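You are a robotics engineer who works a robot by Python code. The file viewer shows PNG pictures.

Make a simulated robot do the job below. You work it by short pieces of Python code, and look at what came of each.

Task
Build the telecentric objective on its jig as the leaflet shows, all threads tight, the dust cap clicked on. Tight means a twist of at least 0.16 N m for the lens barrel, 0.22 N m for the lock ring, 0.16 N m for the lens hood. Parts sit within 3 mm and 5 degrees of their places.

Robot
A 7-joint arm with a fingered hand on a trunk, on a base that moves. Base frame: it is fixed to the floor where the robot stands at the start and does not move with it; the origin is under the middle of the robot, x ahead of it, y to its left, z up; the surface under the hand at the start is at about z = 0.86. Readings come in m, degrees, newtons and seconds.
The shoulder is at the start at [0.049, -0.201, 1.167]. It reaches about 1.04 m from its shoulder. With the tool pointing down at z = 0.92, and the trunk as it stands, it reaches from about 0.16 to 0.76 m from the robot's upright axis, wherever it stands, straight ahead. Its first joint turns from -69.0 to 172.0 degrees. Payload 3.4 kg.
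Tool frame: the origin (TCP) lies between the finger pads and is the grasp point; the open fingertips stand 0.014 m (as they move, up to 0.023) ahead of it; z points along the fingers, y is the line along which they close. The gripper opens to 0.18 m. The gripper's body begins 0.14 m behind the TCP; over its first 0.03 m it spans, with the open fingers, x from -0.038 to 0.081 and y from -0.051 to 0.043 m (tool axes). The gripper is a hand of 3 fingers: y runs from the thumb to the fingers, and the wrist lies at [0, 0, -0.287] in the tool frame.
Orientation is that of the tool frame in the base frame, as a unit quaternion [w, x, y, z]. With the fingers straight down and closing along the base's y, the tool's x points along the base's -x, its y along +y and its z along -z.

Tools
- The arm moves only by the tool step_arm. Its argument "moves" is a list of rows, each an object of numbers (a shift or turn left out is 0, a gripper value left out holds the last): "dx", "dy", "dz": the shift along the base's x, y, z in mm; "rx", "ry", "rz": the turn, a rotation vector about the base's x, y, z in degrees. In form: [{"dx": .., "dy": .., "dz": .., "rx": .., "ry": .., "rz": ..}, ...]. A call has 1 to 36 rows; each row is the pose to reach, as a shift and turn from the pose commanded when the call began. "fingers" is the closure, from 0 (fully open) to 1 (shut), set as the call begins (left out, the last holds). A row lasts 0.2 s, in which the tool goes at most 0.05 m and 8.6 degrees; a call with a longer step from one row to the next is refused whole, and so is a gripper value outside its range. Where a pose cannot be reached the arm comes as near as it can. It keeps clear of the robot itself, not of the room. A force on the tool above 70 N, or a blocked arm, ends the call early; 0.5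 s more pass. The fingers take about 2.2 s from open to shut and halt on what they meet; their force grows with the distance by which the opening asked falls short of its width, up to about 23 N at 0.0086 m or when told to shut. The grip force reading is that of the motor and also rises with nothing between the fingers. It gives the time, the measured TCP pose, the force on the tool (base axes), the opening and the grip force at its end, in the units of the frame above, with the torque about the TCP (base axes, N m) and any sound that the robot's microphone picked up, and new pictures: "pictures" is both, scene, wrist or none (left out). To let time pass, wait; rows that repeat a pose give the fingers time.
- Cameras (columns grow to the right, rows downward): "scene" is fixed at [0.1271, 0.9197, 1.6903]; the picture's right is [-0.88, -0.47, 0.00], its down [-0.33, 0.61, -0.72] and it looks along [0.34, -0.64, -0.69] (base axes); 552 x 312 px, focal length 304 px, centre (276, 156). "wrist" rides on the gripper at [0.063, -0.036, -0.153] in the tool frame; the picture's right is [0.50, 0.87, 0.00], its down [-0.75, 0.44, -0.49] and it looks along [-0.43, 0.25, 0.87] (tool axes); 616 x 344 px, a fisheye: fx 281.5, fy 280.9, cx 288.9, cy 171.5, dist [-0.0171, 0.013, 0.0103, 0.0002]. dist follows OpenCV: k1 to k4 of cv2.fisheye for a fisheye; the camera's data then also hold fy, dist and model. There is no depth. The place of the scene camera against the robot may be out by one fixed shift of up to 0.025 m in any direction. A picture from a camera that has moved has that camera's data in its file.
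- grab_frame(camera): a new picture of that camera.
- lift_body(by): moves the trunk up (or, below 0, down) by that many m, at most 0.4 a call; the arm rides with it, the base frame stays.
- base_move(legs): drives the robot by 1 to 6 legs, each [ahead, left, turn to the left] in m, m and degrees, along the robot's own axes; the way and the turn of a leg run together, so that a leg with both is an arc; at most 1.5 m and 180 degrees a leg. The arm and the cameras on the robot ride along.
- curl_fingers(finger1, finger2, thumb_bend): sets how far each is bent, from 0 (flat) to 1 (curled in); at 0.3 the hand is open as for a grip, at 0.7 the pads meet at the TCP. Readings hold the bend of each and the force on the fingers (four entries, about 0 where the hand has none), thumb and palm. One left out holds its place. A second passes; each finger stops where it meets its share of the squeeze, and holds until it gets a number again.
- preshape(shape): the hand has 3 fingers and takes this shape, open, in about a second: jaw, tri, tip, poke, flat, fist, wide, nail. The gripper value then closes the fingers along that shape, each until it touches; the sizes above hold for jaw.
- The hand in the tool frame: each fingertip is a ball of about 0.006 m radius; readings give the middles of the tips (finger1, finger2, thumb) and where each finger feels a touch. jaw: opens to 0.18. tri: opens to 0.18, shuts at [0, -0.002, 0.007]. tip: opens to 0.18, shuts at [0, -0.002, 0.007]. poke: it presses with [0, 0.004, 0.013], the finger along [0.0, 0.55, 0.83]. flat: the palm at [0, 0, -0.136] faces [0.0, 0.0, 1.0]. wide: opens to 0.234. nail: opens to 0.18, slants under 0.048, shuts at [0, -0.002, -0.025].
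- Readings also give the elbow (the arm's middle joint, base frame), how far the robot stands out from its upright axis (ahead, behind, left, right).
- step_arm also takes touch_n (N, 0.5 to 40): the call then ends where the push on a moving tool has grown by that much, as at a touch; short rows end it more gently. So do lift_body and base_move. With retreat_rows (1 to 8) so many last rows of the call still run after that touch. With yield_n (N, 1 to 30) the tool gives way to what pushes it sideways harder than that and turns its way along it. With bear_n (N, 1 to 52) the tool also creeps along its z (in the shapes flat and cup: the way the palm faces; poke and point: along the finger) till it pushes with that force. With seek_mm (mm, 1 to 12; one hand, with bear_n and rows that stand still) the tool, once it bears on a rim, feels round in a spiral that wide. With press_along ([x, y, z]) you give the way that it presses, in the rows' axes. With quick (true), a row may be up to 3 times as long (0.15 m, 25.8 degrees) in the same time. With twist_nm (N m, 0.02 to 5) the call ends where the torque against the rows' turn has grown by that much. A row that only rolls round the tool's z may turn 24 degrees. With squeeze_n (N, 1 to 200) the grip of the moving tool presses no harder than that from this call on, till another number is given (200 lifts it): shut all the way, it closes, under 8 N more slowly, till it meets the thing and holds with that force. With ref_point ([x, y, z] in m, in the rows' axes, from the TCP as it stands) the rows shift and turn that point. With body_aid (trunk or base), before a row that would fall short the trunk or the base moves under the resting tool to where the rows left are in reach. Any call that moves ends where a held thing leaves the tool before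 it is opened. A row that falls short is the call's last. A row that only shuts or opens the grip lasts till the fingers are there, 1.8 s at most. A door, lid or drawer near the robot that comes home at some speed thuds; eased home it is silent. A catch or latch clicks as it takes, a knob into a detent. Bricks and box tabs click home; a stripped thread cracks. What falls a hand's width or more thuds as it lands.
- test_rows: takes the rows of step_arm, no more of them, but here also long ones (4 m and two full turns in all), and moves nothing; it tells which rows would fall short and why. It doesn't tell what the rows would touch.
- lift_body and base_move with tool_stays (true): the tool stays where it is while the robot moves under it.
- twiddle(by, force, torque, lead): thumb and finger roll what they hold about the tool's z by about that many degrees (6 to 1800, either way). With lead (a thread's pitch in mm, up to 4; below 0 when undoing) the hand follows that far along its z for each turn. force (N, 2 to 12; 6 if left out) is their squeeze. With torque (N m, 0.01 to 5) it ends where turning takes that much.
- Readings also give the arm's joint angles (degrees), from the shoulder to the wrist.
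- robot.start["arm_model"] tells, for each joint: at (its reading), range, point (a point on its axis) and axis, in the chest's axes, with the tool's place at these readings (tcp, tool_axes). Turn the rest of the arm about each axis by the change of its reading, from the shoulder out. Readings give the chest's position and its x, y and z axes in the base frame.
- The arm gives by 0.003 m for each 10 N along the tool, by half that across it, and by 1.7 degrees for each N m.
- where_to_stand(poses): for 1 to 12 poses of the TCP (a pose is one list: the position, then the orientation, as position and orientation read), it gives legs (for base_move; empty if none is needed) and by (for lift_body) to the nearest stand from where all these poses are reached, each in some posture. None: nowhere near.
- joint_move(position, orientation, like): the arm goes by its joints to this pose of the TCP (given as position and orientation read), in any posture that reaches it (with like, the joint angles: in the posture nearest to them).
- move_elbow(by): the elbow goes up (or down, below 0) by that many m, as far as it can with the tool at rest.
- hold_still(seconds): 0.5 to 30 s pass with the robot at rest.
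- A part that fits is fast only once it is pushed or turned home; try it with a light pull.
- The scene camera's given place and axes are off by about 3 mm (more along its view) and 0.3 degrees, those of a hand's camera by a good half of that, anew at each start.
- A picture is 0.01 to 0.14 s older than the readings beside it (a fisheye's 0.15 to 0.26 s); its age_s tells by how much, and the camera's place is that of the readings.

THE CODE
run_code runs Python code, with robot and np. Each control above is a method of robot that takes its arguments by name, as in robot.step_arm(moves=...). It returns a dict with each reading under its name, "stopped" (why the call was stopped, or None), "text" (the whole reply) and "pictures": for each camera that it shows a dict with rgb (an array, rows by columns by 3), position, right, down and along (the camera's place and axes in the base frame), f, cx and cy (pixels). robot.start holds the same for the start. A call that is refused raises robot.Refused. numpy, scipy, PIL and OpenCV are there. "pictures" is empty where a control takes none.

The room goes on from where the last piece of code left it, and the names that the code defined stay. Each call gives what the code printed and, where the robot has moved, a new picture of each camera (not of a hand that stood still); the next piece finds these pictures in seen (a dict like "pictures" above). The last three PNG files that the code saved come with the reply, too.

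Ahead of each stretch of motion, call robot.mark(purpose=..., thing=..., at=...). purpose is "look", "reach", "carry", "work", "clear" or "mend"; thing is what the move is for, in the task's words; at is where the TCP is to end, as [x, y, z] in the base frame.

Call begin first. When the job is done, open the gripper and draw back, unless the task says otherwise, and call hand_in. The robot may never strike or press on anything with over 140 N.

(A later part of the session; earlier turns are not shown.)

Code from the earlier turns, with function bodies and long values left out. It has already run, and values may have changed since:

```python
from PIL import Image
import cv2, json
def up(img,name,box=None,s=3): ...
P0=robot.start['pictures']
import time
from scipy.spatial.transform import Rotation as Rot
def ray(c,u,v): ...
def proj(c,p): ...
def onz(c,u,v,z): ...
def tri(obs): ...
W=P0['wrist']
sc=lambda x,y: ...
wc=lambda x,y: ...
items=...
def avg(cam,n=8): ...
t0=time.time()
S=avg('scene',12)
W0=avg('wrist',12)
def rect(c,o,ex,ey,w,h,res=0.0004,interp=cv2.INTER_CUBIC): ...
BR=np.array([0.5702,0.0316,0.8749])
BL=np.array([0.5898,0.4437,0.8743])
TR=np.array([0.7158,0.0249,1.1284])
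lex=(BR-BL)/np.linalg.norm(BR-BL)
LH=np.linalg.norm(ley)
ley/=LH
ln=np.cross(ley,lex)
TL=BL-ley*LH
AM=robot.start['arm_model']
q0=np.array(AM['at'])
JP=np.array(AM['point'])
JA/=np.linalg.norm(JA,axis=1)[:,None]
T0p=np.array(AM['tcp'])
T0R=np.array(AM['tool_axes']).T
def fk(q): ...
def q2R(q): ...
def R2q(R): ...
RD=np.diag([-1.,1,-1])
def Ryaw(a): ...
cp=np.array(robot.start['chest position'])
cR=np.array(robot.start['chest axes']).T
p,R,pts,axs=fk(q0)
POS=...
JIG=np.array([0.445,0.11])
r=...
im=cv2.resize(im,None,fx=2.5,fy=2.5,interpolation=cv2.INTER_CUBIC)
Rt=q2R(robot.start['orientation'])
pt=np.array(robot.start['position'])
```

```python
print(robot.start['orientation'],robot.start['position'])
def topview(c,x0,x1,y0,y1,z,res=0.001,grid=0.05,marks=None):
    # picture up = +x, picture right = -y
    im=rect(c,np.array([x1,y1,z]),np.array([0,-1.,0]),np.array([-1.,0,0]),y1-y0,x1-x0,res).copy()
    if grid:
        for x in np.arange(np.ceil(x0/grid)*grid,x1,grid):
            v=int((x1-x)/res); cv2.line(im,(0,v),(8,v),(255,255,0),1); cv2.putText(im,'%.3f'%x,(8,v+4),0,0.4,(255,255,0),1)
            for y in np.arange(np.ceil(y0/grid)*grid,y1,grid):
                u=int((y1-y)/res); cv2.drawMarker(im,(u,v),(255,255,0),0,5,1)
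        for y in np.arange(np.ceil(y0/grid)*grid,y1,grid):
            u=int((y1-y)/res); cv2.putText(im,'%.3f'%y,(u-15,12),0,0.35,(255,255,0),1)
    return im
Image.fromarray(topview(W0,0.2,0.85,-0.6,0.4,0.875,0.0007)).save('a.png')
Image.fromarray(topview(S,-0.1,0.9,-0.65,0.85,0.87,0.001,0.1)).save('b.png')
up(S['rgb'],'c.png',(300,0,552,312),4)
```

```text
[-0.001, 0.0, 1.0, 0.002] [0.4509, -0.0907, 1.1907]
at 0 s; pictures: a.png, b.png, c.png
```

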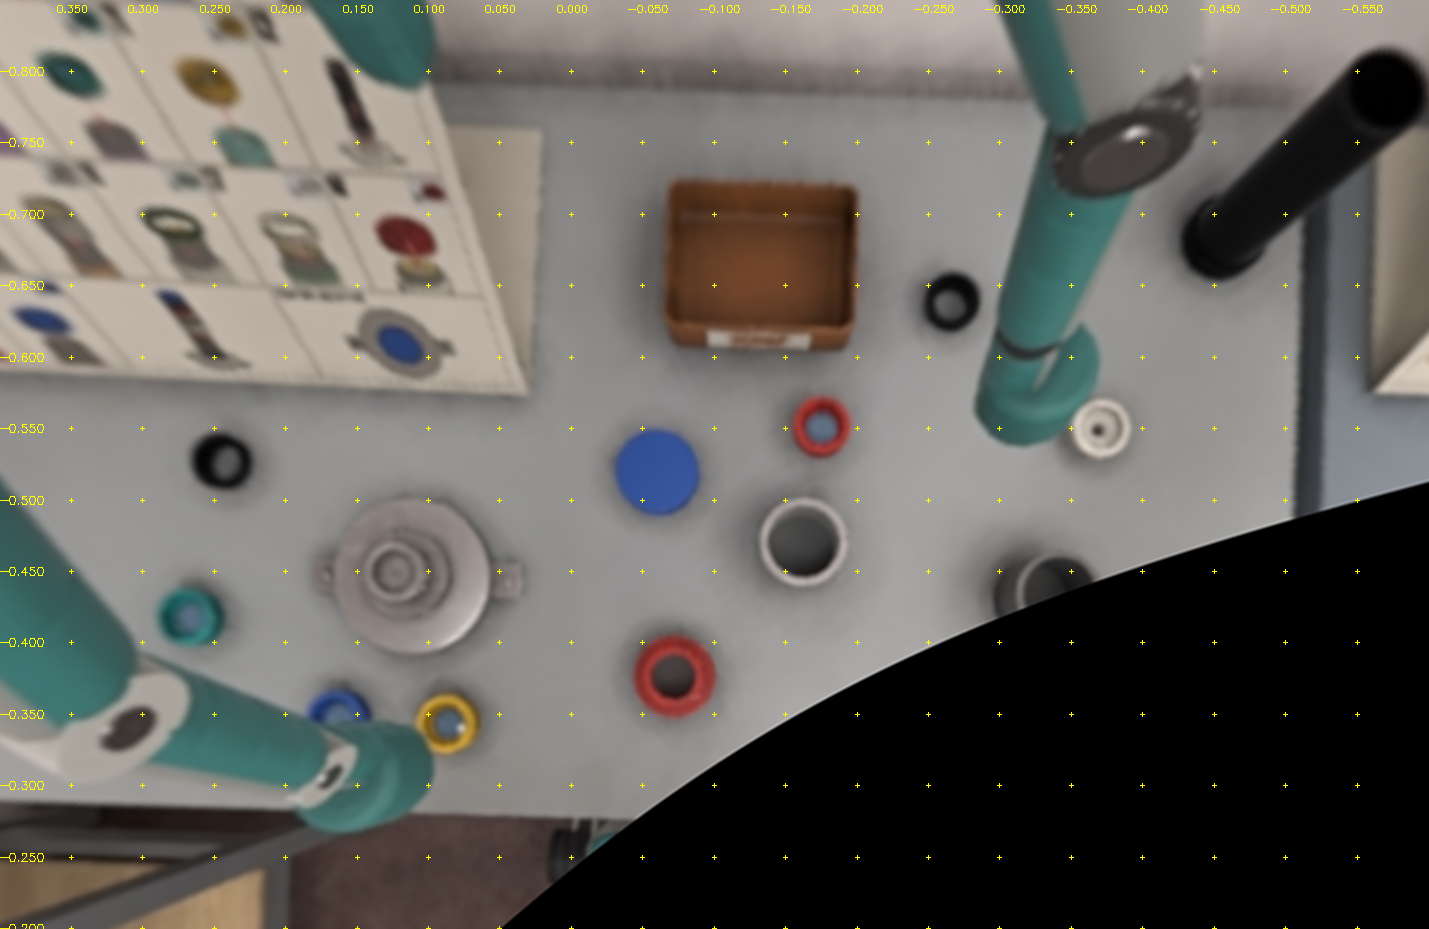

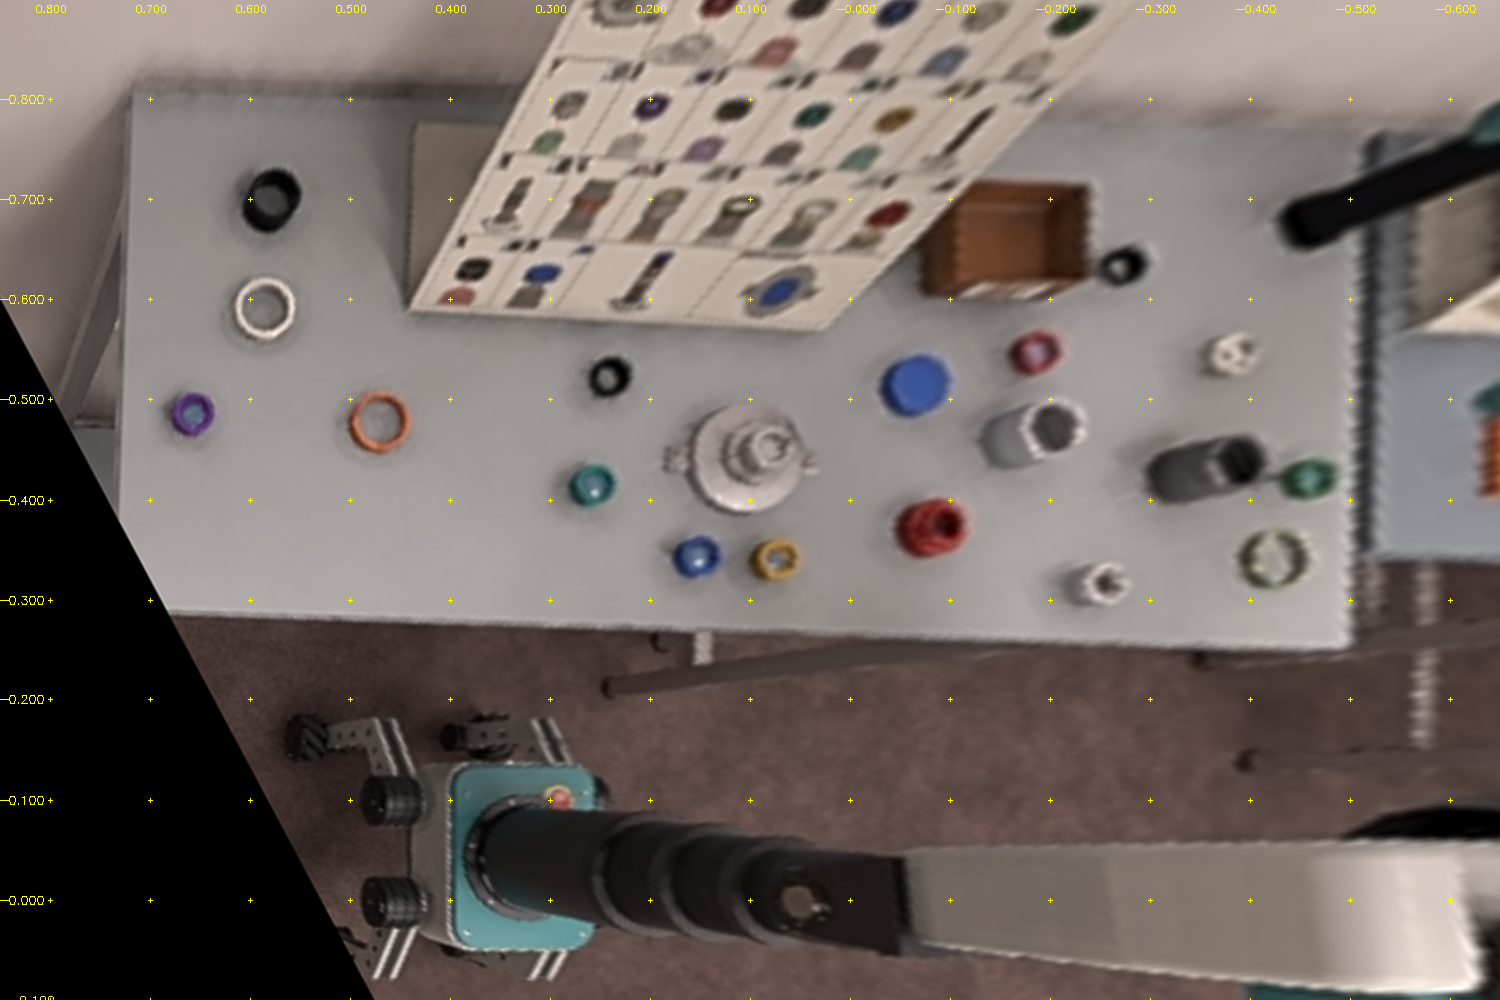

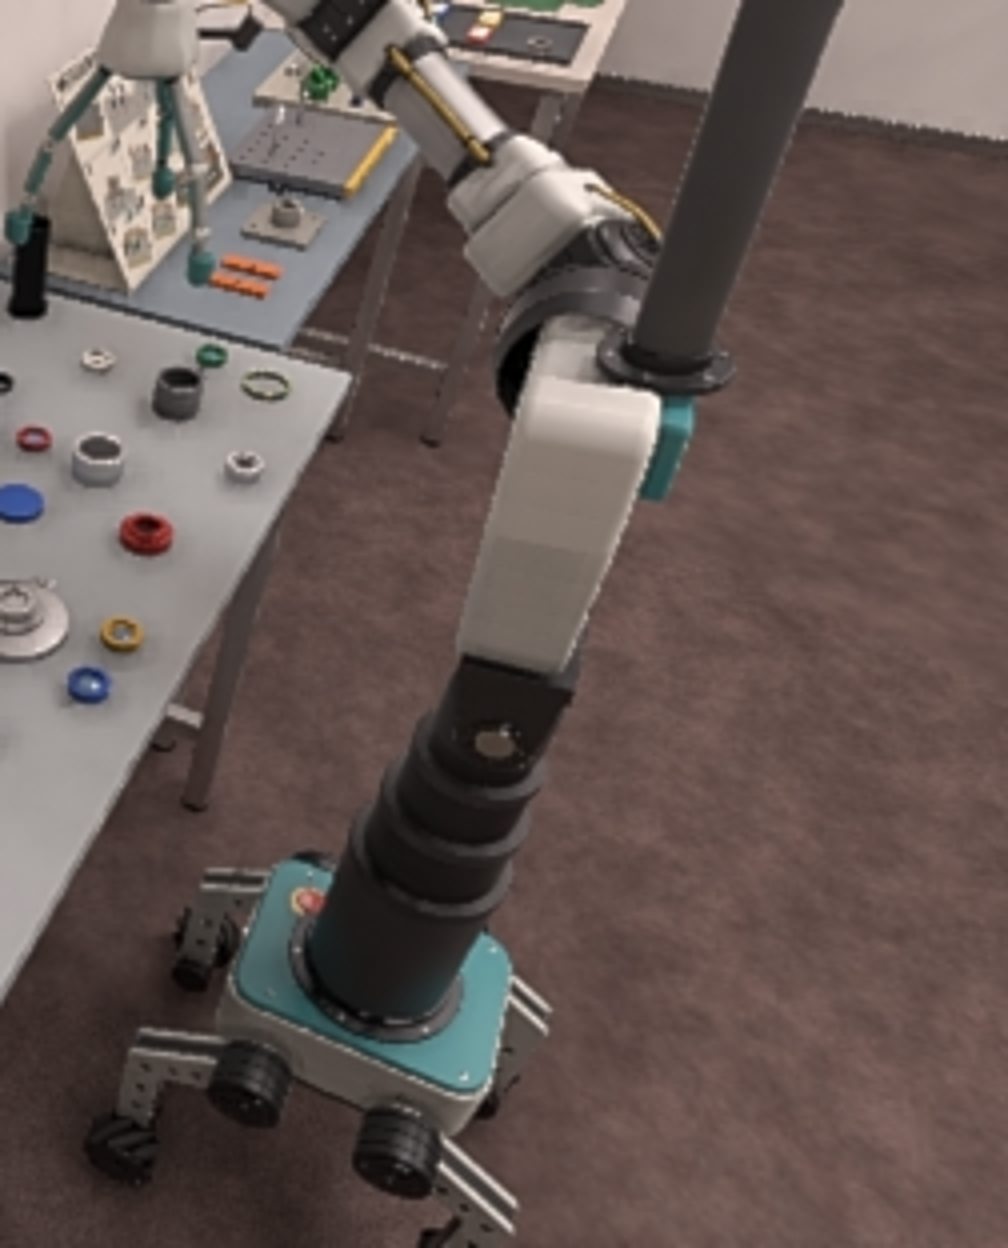

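```python
from scipy.interpolate import CubicSpline
class St: pass
st=St(); st.r=robot.start
LOG=[]
def upd(r,show=True):
    if 'position' in r: st.r=r; LOG.append({k:v for k,v in r.items() if k!='pictures'})
    if show: brief(r)
    return r
def cur(): return np.array(st.r['position']),q2R(st.r['orientation'])
def yawof(R): 
    M=R@RD.T; return np.degrees(np.arctan2(M[1,0],M[0,0]))
def brief(r):
    p=np.array(r['position']);R=q2R(r['orientation'])
    print('t',r['t'],'stop',r['stopped'],'p',p,'yaw %.1f'%yawof(R),'tilt',np.degrees(R[:2,2]).round(2),'F',r['wrist_force'],'T',r['torque'],'w',r['gripper_width'],'g',r['grasp_force'])
    print('   q',r['joint angles'],'ff',r['finger forces'],'tips',r['fingertips'])
    for l in r['text'].split('\n'):
        if l.split(':')[0] not in ('t','position','orientation','wrist_force','torque','gripper_width','grasp_force','shape','bend','finger forces','fingertips','joint angles','elbow','trunk travel left (down, up)','robot x, y, heading','stands out','chest position','chest axes'): print('   |',l)
def rounded(pts,rad):
    pts=[np.array(p,float) for p in pts]; out=[pts[0]]
    for i in range(1,len(pts)-1):
        a,b,c=pts[i-1],pts[i],pts[i+1]
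        la=np.linalg.norm(a-b);lc=np.linalg.norm(c-b)
        if la<1e-6 or lc<1e-6: continue
        ra=min(rad,la*(0.5 if i>1 else 0.7)); rc=min(rad,lc*(0.5 if i<len(pts)-2 else 0.7))
        A=b+(a-b)/la*ra;C=b+(c-b)/lc*rc
        for t in np.linspace(0,1,15): out.append((1-t)**2*A+2*t*(1-t)*b+t*t*C)
    out.append(pts[-1]); return np.array(out)
def plan(pts,yaw=None,dyaw=None,R1=None,v=0.04,w=7.5,rad=0.05,nmin=2,rspan=(0,1),hold=0):
    p0,R0=cur()
    path=rounded([p0]+list(pts),rad); s=np.r_[0,np.cumsum(np.linalg.norm(np.diff(path,axis=0),axis=1))]; L=s[-1]
    y0=yawof(R0)
    if dyaw is None: dyaw=0 if yaw is None else (yaw-y0+180)%360-180
    if R1 is None: R1=Ryaw(y0+dyaw)
    tilt=Rot.from_matrix(R1@(Rot.from_euler('z',dyaw,degrees=True).as_matrix()@R0).T).as_rotvec()
    def prof(t,a=0.3):
        vm=1/(1-a); return np.where(t<a,vm*t*t/(2*a),np.where(t>1-a,1-vm*(1-t)**2/(2*a),vm*(t-a/2)))
    for n in range(nmin,200):
        t=np.arange(0,n+1)/n; u=prof(t)
        P=np.stack([np.interp(u*L,s,path[:,k]) for k in range(3)],1)
        ur=np.clip((u-rspan[0])/(rspan[1]-rspan[0]),0,1)
        Rs=[Rot.from_rotvec(tilt*x)*Rot.from_euler('z',dyaw*x,degrees=True) for x in ur]
        if np.linalg.norm(np.diff(P,axis=0),axis=1).max()<=v and max(np.degrees((Rs[i+1]*Rs[i].inv()).magnitude()) for i in range(n))<=w: break
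    rows=[]
    for Pk,Rk in list(zip(P,Rs))[1:]:
        d=(Pk-p0)*1000; rv=np.degrees(Rk.as_rotvec())
        rows.append(dict(dx=round(float(d[0]),2),dy=round(float(d[1]),2),dz=round(float(d[2]),2),rx=round(float(rv[0]),3),ry=round(float(rv[1]),3),rz=round(float(rv[2]),3)))
    return rows+[rows[-1]]*hold
def go(pts,test=True,**k):
    pk={a:k.pop(a) for a in list(k) if a in('yaw','dyaw','R1','v','w','rad','nmin','rspan','hold')}
    rows=plan(pts,**pk)
    if test:
        t=robot.test_rows(moves=rows); print('test(%d rows):'%len(rows),t['text'][:400])
        if test=='only': return t
    return upd(robot.step_arm(moves=rows,**k))
t=go([(0.551,-0.175,1.08),(0.551,-0.175,0.955)],yaw=55,rad=0.1,test='only')
print({k:v for k,v in t.items() if k!='pictures'})
```

```text
test(11 rows): every row is in reach
fingertips at the last pose, as now bent (base frame): [[0.463, -0.213, 0.949], [0.558, -0.077, 0.949], [0.629, -0.228, 0.949]]
{'stopped': None, 'text': 'every row is in reach\nfingertips at the last pose, as now bent (base frame): [[0.463, -0.213, 0.949], [0.558, -0.077, 0.949], [0.629, -0.228, 0.949]]', 'every row is in reach': '', 'fingertips at the last pose, as now bent (base frame)': [[0.463, -0.213, 0.949], [0.558, -0.077, 0.949], [0.629, -0.228, 0.949]]}
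at 0 s; pictures: scene, wrist
```

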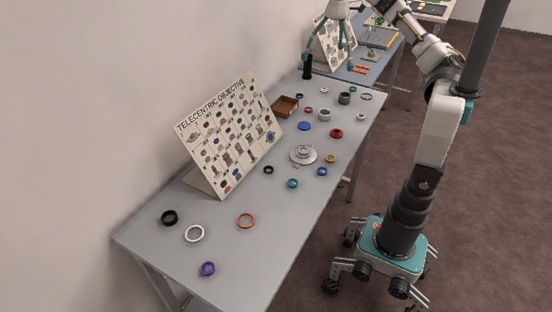

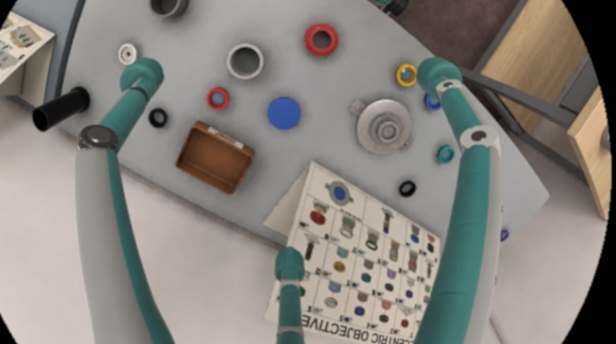

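```python
robot.mark(purpose='reach',thing='red lens',at=[0.551,-0.175,0.885])
r=go([(0.551,-0.175,1.08),(0.551,-0.175,0.945)],yaw=55,rad=0.1,test=False,fingers=0.64)
W1=avg('wrist',8)
up(W1['rgb'],'a.png',None,2.5)
print(W1['position'],W1['age_s'])
S1=avg('scene',3);up(S1['rgb'],'b.png',(250,30,400,180),7)
```

```text
t 3.5 stop None p [ 0.5495 -0.1735  0.9448] yaw 55.3 tilt [ 0.11 -0.2 ] F [0.2, -0.9, -0.5] T [0.03, -0.01, -0.01] w 0.0644 g 0.1
   q [107.5, 45.8, -97.5, 94.6, -82.1, 90.7, 83.1] ff [0.0, 0.0, 0.1, 0.0, 0.0, 0.0] tips [[0.0329, 0.0185, 0.0068], [-0.0329, 0.0187, 0.007], [0.0003, -0.0379, 0.0071]]
   | joints allow a turn about the tool's z of: [90.0, -250.0]
[ 0.5428 -0.2458  1.0982] 0.262
at 4 s; pictures: scene, wrist, a.png, b.png
```

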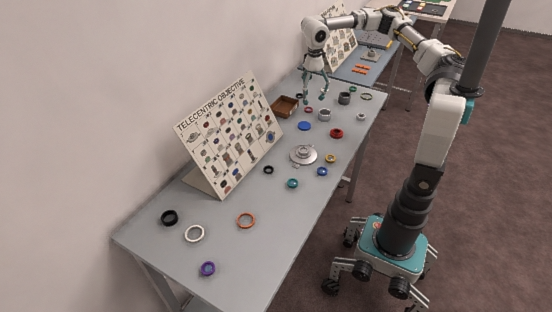

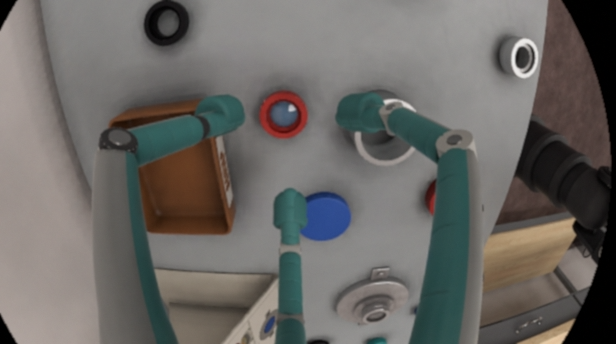

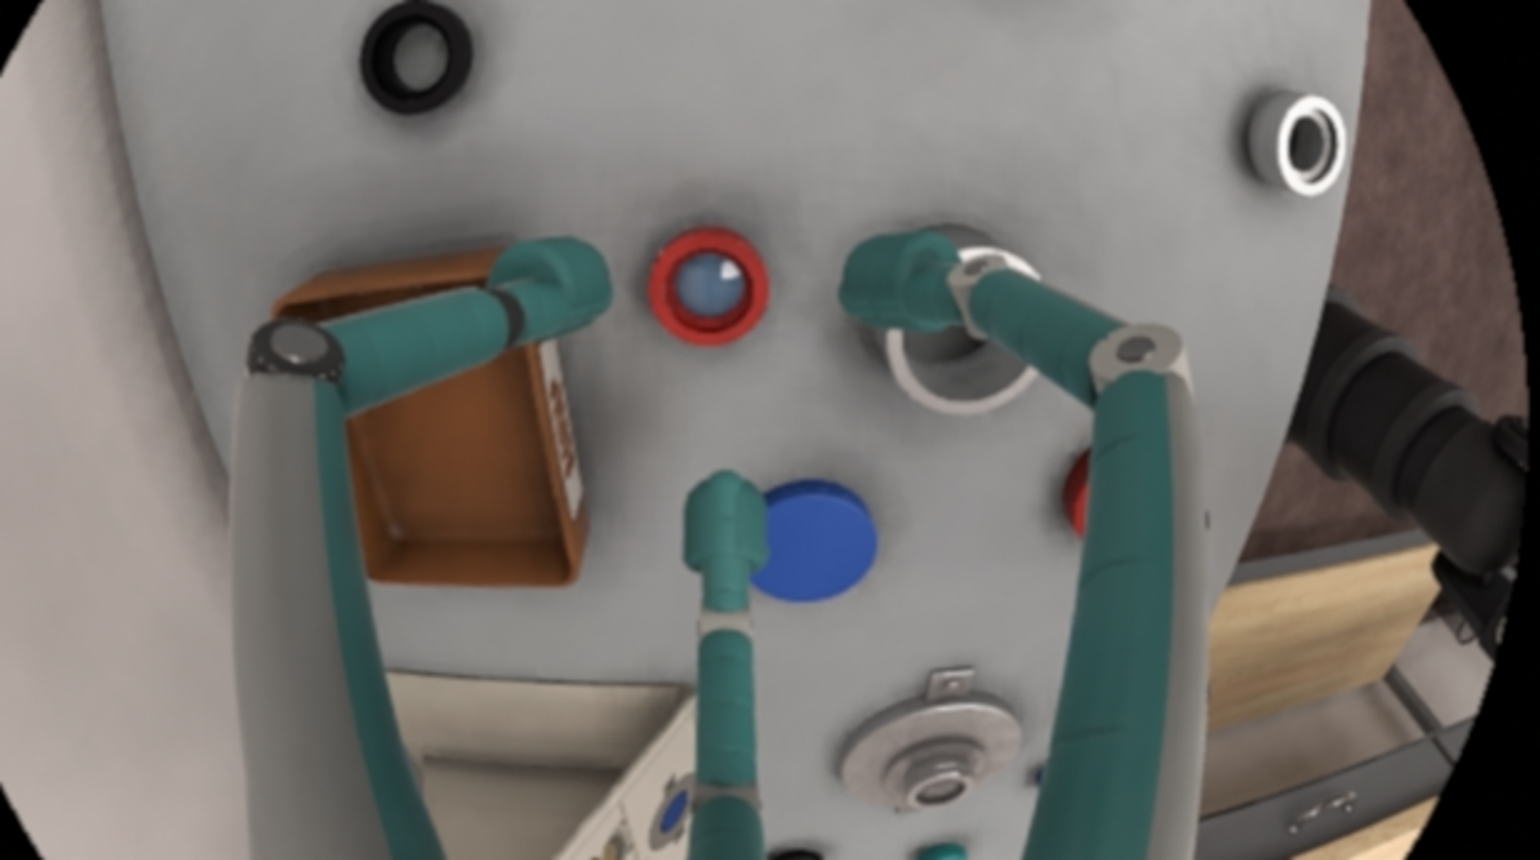

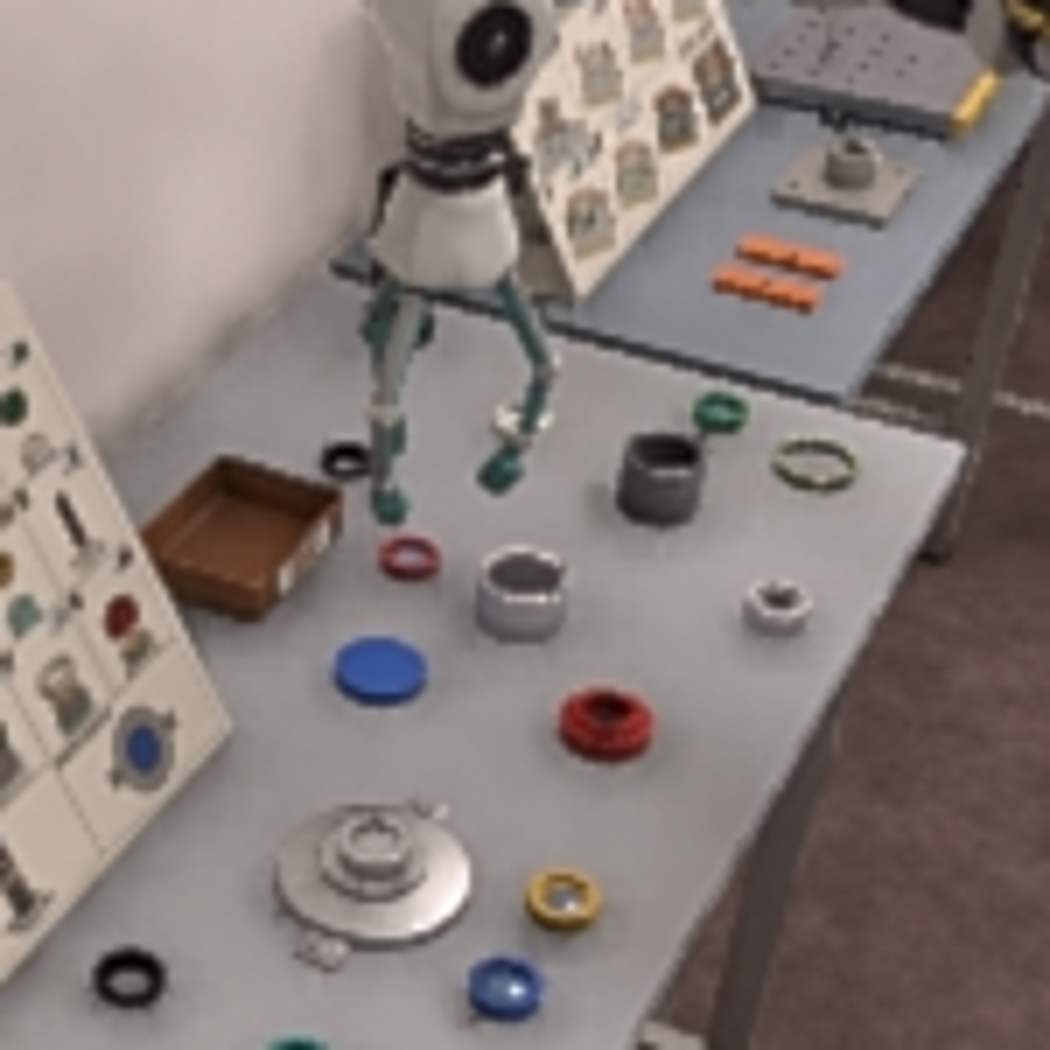

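```python
def pin(c,p,half=0.035,size=500,gam=1.0,upv=None,sharp=0):
    # virtual pinhole close-up aimed at p
    o=np.array(c['position']);d=np.array(p)-o;D=np.linalg.norm(d);d/=D
    if upv is None:
        h=np.array([d[0],d[1],0]); upv=np.array([0,0,1.]) if np.linalg.norm(h)>0.05 else -c['down']
    ex=np.cross(d,upv);ex/=np.linalg.norm(ex);ey=np.cross(d,ex)
    cc=dict(c); f=c.get('f32',c['rgb']).astype(np.float32)
    if sharp: f=f+sharp*(f-cv2.GaussianBlur(f,(0,0),1.3))
    cc['f32']=255*(np.clip(f,0,255)/255)**gam
    im=rect(cc,np.array(p)-half*ex-half*ey,ex,ey,2*half,2*half,2*half/size)[:size,:size]
    vc=dict(position=o,right=ex,down=ey,along=d,f=D/(2*half/size),cx=size/2,cy=size/2)
    return np.ascontiguousarray(im),vc
def tile(ims,name,cols=3):
    h=max(i.shape[0] for i in ims);w=max(i.shape[1] for i in ims);rows=(len(ims)+cols-1)//cols
    out=np.zeros((rows*h,cols*w,3),np.uint8)
    for k,i in enumerate(ims): out[k//cols*h:k//cols*h+i.shape[0],k%cols*w:k%cols*w+i.shape[1]]=i
    Image.fromarray(out).save(name)
ims=[pin(W1,(0.551,-0.175,0.87),sharp=1)[0],pin(W1,(0.638,-0.265,0.87),gam=0.5,sharp=1)[0],pin(W1,(0.316,-0.24,0.875),sharp=1)[0],pin(W1,(0.447,0.11,0.885),0.06,sharp=1)[0],pin(W0,(0.447,0.11,0.885),0.06,sharp=1)[0],pin(W0,(0.551,-0.37,0.87),sharp=1)[0]]
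tile(ims,'a.png')
for k,a,b in [('red',(545,247),(709,287)),('cap',(710,283),(808,545)),('black',(395,294),(414,57)),('jig',(969,329),(941,789)),('lug',(893,268),(952,683)),('leafBR',(780,402),(695,686))]:
    print(k,*tri([(W0,a[0]/2.5-.3,a[1]/2.5-.3),(W1,b[0]/2.5-.3,b[1]/2.5-.3)]))
```

```text
red [ 0.5539 -0.1742  0.8703] [0.0007, 0.0007]
cap [ 0.5226 -0.0583  0.867 ] [0.0011, 0.0011]
black [ 0.6442 -0.2679  0.8662] [0.0015, 0.0015]
jig [0.4486 0.1128 0.8933] [0.0008, 0.0008]
lug [0.4455 0.0489 0.8646] [0.0009, 0.0009]
leafBR [0.5809 0.0367 0.8614] [0.0012, 0.0012]
at 4 s; pictures: a.png
```

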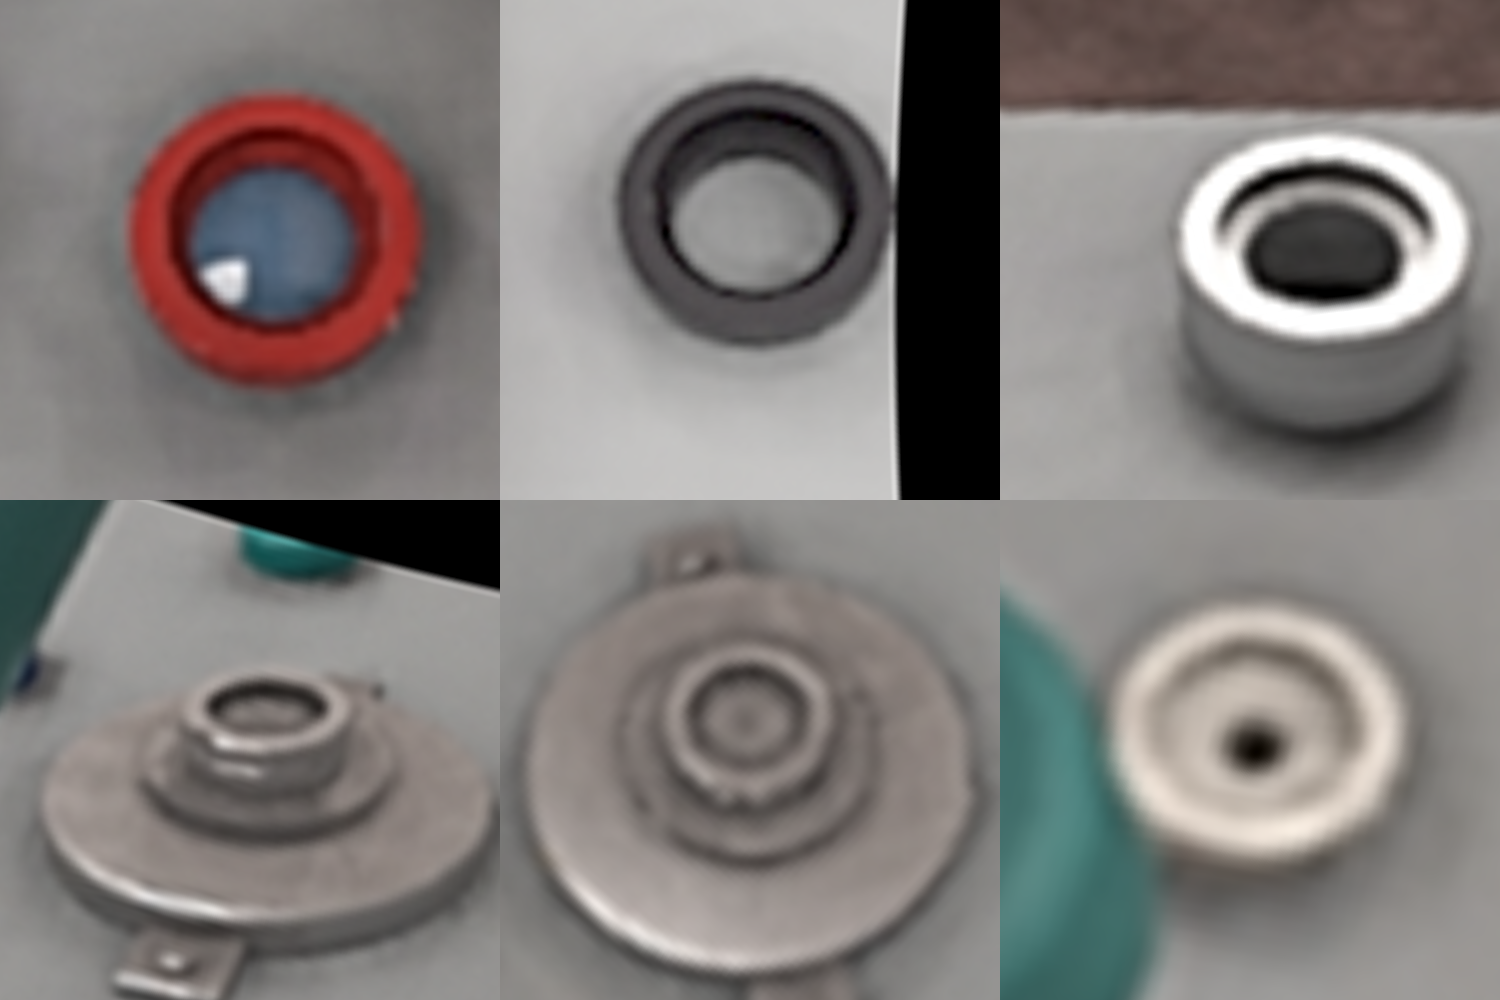

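```python
from scipy.optimize import least_squares
from scipy.ndimage import map_coordinates
def circ(x,y,z,r,a,nrm=None):
    P=np.stack([r*np.cos(a),r*np.sin(a),0*a],-1)
    if nrm is not None: P[...,2]=-(P[...,0]*nrm[0]+P[...,1]*nrm[1])
    return P+np.array([x,y,z])
def samp(c,uv,gam=1):
    f=c.get('f32',c['rgb'])
    o=np.stack([map_coordinates(f[...,k].astype(np.float32),[uv[...,1],uv[...,0]],order=3,mode='nearest') for k in range(3)],-1)
    return o if gam==1 else 255*(np.clip(o,0,255)/255)**gam
def isfinger(col):
    r,g,b=col[...,0],col[...,1],col[...,2]
    return (g>r*1.35+3)&(abs(g-b)<0.16*g+3)&(r>0.35*g)
def edges(c,x,y,z,r,arc='all',win=2.5,pol=0,n=90,minG=3,gam=1,nofing=True,nrm=None):
    a0=np.arctan2(y-c['position'][1],x-c['position'][0])
    if arc=='all': a=a0+np.linspace(-np.pi,np.pi,n,endpoint=False)
    else:
        if arc=='far': arc=[(-85,85)]
        if arc=='near': arc=[(100,260)]
        a=np.concatenate([a0+np.radians(np.arange(lo,hi+.1,360/n)) for lo,hi in arc])
    uv=proj(c,circ(x,y,z,r,a,nrm));t=proj(c,circ(x,y,z,r,a+1e-3,nrm))-uv;t/=np.linalg.norm(t,axis=1)[:,None]
    nn=np.stack([t[:,1],-t[:,0]],1);out=proj(c,circ(x,y,z,r*1.05,a,nrm))-uv;nn*=np.sign((nn*out).sum(1))[:,None]
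    s=np.arange(-win-.5,win+.51,0.1);Q=uv[:,None]+nn[:,None]*s[None,:,None]
    col=samp(c,Q,gam);g=(col[:,10:]-col[:,:-10]);sm=s[5:-5]
    G=np.linalg.norm(g,axis=2)/np.sqrt(3) if pol==0 else pol*g.mean(2)
    k=G.argmax(1);ok=(k>0)&(k<len(sm)-1)&(G.max(1)>minG)
    H,Wd=c['rgb'].shape[:2];ok&=(uv[:,0]>3)&(uv[:,0]<Wd-4)&(uv[:,1]>3)&(uv[:,1]<H-4)
    if nofing: ok&=~isfinger(samp(c,Q[:,::5])).any(1)
    return a[ok],(uv+nn*sm[k][:,None])[ok],nn[ok],G.max(1)[ok]
def fitc(specs,par,free,it=4,show=None,half=0.035,verbose=True,gam=1,win=None):
    # specs: list of dict(c=,z=name|fn,r=name|val,arc=,pol=)
    par=dict(par)
    def val(v,p): return p[v] if isinstance(v,str) else (v(p) if callable(v) else v)
    def geo(s,p): return val(s.get('x','x'),p),val(s.get('y','y'),p),val(s.get('z','z'),p),val(s['r'],p)
    def nr(p): return (p['nx'],p['ny']) if 'nx' in p else None
    for i in range(it):
        E=[edges(s['c'],*geo(s,par),arc=s.get('arc','all'),win=(win or s.get('win',2.5)) if i<it-2 else 1.3,pol=s.get('pol',0),gam=s.get('gam',1),minG=s.get('minG',3),nofing=s.get('nofing',True),nrm=nr(par)) for s in specs]
        def res(v):
            p=dict(par);p.update(zip(free,v/1000))
            return np.concatenate([((proj(s['c'],circ(*geo(s,p),e[0],nr(p)))-e[1])*e[2]).sum(1)*s.get('w',1) for s,e in zip(specs,E)])
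        o=least_squares(res,np.array([par[k] for k in free])*1000,loss='cauchy',f_scale=0.3,diff_step=None)
        par.update(zip(free,o.x/1000))
    if verbose: print({k:round(float(v),5) for k,v in par.items()},'n',[len(e[0]) for e in E],'med|res| px %.2f'%np.median(abs(o.fun)))
    ims=[]
    if show is not None:
        cams=[]
        for s in specs:
            if not any(s['c'] is c for c in cams): cams.append(s['c'])
        for c in cams:
            g0=geo([s for s in specs if s['c'] is c][0],par)
            im,vc=pin(c,g0[:3],half,gam=gam,sharp=0.7)
            for s,e in zip(specs,E):
                if s['c'] is c:
                    for u in proj(vc,circ(*geo(s,par),np.linspace(0,6.283,60),nr(par))): cv2.circle(im,(int(round(u[0])),int(round(u[1]))),1,(255,255,0),-1)
                    for u in e[1]:
                        o_,d=ray(c,*u);w=proj(vc,o_+d);cv2.circle(im,(int(round(w[0])),int(round(w[1]))),1,(0,255,255),-1)
            ims.append(im)
        show.extend(ims)
    return par
sh=[]
a=fitc([dict(c=W1,r='R',arc='far'),dict(c=W1,r='ri',pol=1),dict(c=W0,r='R',arc='far'),dict(c=W0,r='ri',pol=1)],dict(x=0.5537,y=-0.174,z=0.872,R=0.020,ri=0.014),['x','y','z','R','ri'],show=sh,it=6)
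b=fitc([dict(c=W1,r='R',arc='far',pol=-1),dict(c=W1,r='ri',pol=1,arc='far'),dict(c=W0,r='ri',pol=1),dict(c=W0,r='R',pol=-1)],dict(x=0.4486,y=0.1128,z=0.8945,R=0.019,ri=0.014),['x','y','z','R','ri'],show=sh,it=6)
c=fitc([dict(c=W1,r='R',arc='far'),dict(c=W0,r='R',arc='far')],dict(x=0.5226,y=-0.0583,z=0.868,R=0.03),['x','y','z','R'],show=sh,it=6,half=0.045)
tile(sh,'a.png')
```

```text
{'x': 0.5544, 'y': -0.17449, 'z': 0.8769, 'R': 0.01963, 'ri': 0.0148} n [43, 90, 29, 61] med|res| px 0.20
{'x': 0.44747, 'y': 0.1141, 'z': 0.894, 'R': 0.02002, 'ri': 0.01479} n [3, 35, 90, 88] med|res| px 0.11
{'x': 0.52317, 'y': -0.05788, 'z': 0.87273, 'R': 0.02786} n [39, 43] med|res| px 0.26
at 4 s; pictures: a.png
```

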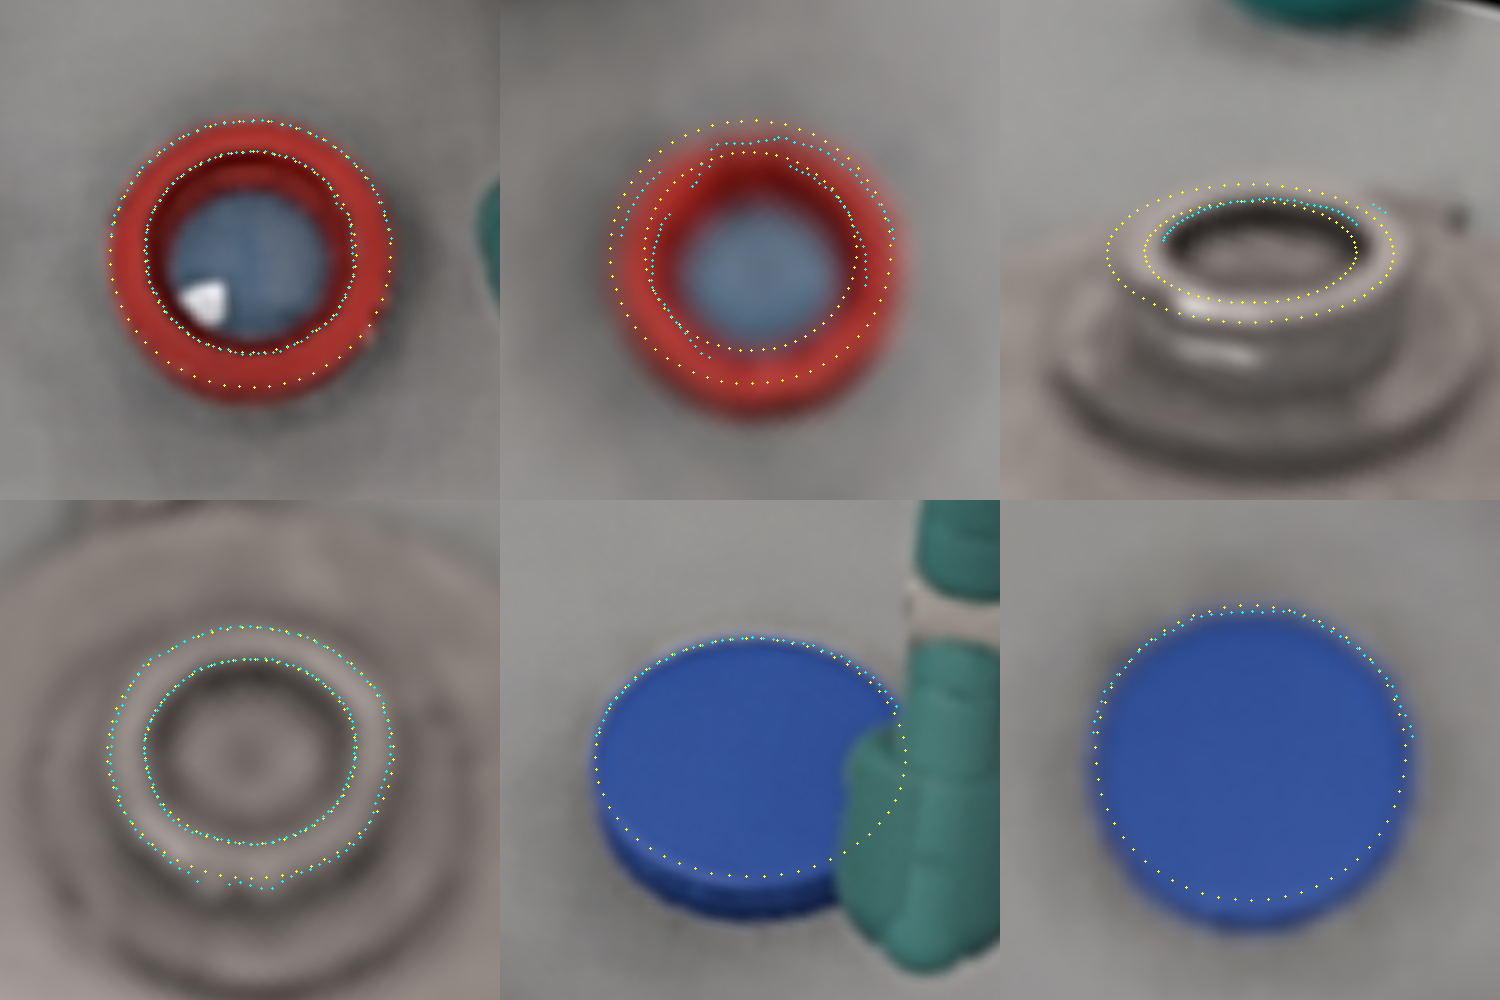

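```python
p,R=cur()
ims=[]
for f in st.r['fingertips']:
    pw=p+R@np.array(f); im,vc=pin(W1,pw,0.03,sharp=1,gam=0.8)
    cv2.circle(im,(250,250),int(0.006/0.06*500),(255,255,0),1); ims.append(im)
for f in st.r['fingertips']:
    pw=p+R@np.array(f); im,vc=pin(S1,pw,0.06,sharp=0.5,gam=0.8)
    cv2.circle(im,(250,250),int(0.006/0.12*500),(255,255,0),1); ims.append(im)
tile(ims,'a.png')
a=fitc([dict(c=W1,r='R',arc='far'),dict(c=W1,r='ri',pol=1)],dict(x=0.5537,y=-0.174,z=0.873,R=0.020,ri=0.015),['x','y','z','ri'],it=6)
```

```text
{'x': 0.55465, 'y': -0.17321, 'z': 0.87297, 'R': 0.02, 'ri': 0.01507} n [43, 90] med|res| px 0.10
at 4 s; pictures: a.png
```

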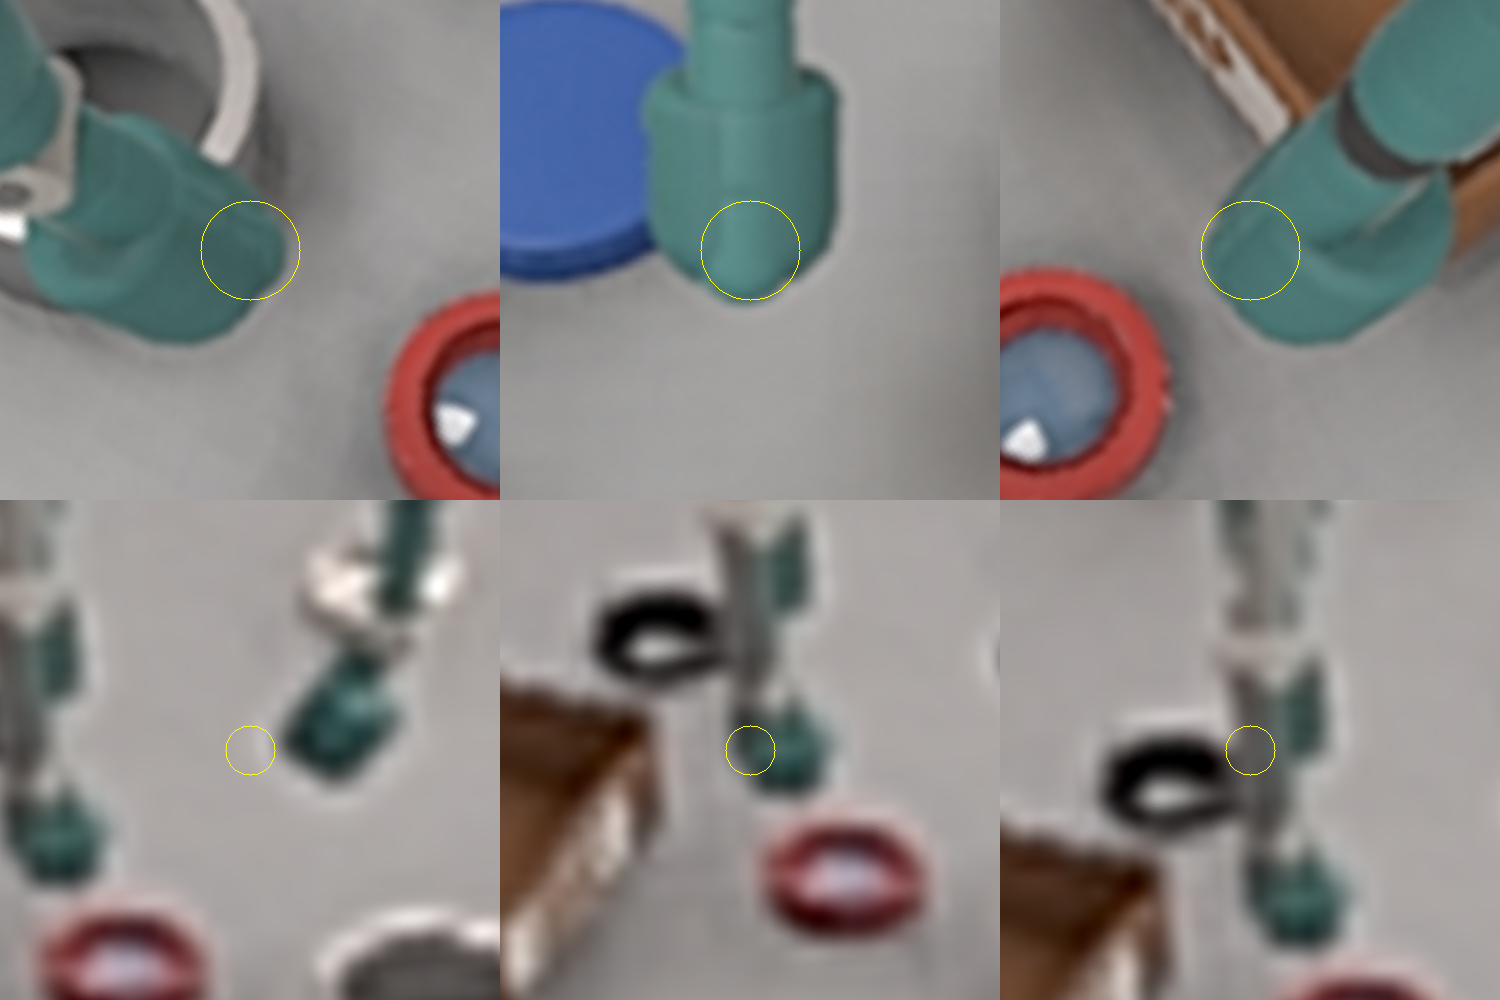

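```python
r=go([(0.5545,-0.1735,0.915),(0.5545,-0.1735,0.872)],yaw=55,v=0.006,test=False,fingers=0.69,touch_n=2.5)
W2=avg('wrist',8)
up(W2['rgb'],'a.png',(150,60,430,260),5)
r=upd(robot.hold_still(seconds=0.5))
```

```text
t 8.6 stop stopped in row 18: the force on the tool changed by as much as was asked; the commanded pose now lies on the row's line, as far along as the tool got p [ 0.556  -0.1727  0.8746] yaw 54.8 tilt [-0.16  0.31] F [0.7, -0.7, 2.6] T [-0.04, 0.04, 0.0] w 0.0555 g 0.0
   q [101.2, 45.4, -99.1, 93.5, -86.2, 84.9, 82.8] ff [2.0, 0.1, 0.1, 0.0, 0.0, 0.0] tips [[0.0291, 0.0158, 0.0071], [-0.0296, 0.0171, 0.0071], [-0.0004, -0.0346, 0.0068]]
   | touch: [[0.0296, 0.0158, 0.0149], -, -]
   | joints allow a turn about the tool's z of: [90.0, -250.0]
   | stopped in row 18: the force on the tool changed by as much as was asked; the commanded pose now lies on the row's line, as far along as the tool got
t 9.1 stop None p [ 0.5561 -0.1727  0.8744] yaw 54.8 tilt [-0.16  0.31] F [0.9, 0.8, 1.3] T [-0.03, 0.03, -0.01] w 0.0565 g 0.1
   q [101.2, 45.5, -99.1, 93.5, -86.2, 84.9, 82.9] ff [1.3, 0.0, 0.0, 0.0, 0.0, 0.1] tips [[0.0302, 0.0175, 0.007], [-0.0296, 0.0171, 0.0071], [-0.0004, -0.0346, 0.0068]]
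   | mean force: [0.68, 0.44, 1.68]
   | touch: [[0.0305, 0.0159, 0.014], -, -]
at 9 s; pictures: scene, wrist, a.png
```

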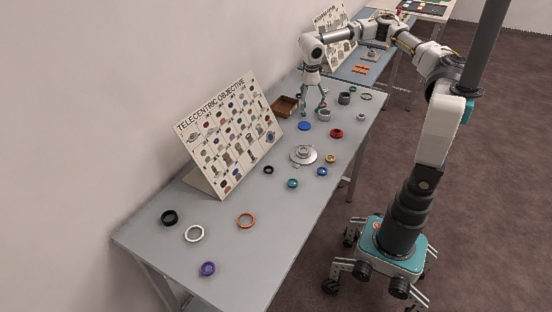

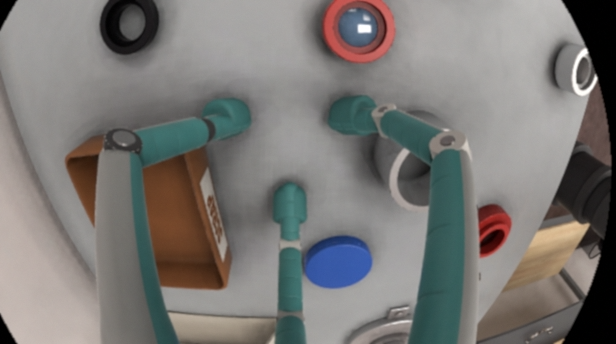

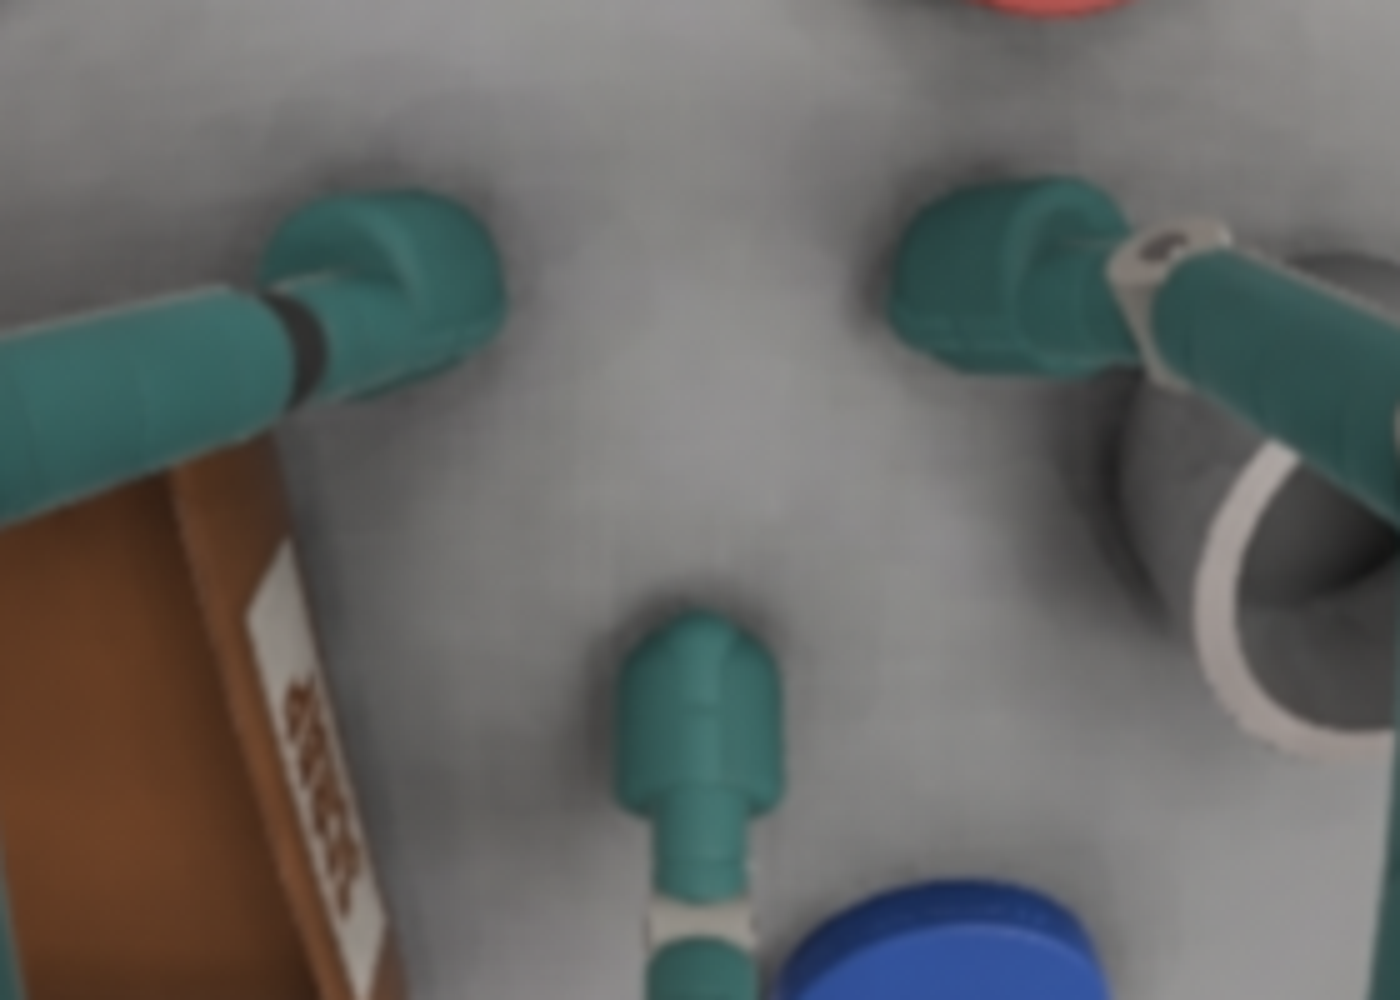

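```python
g=onz(W2,358,28,0.873);print(g)
sh=[]
a=fitc([dict(c=W2,r='R'),dict(c=W2,r='ri',pol=1)],dict(x=g[0],y=g[1],z=0.873,R=0.020,ri=0.015),['x','y','z','ri'],it=6,show=sh)
S2=avg('scene',3)
sh.append(pin(S2,(0.53,-0.2,0.87),0.15)[0]);sh.append(pin(S1,(0.53,-0.2,0.87),0.15)[0])
sh.append(topview(W2,0.4,0.7,-0.33,-0.03,0.873,0.0006));sh.append(topview(W1,0.4,0.7,-0.33,-0.03,0.873,0.0006))
tile(sh,'a.png')
```

```text
[ 0.5117 -0.2431  0.873 ]
{'x': 0.51056, 'y': -0.24353, 'z': 0.87208, 'R': 0.02, 'ri': 0.01534} n [66, 78] med|res| px 0.10
at 9 s; pictures: a.png
```

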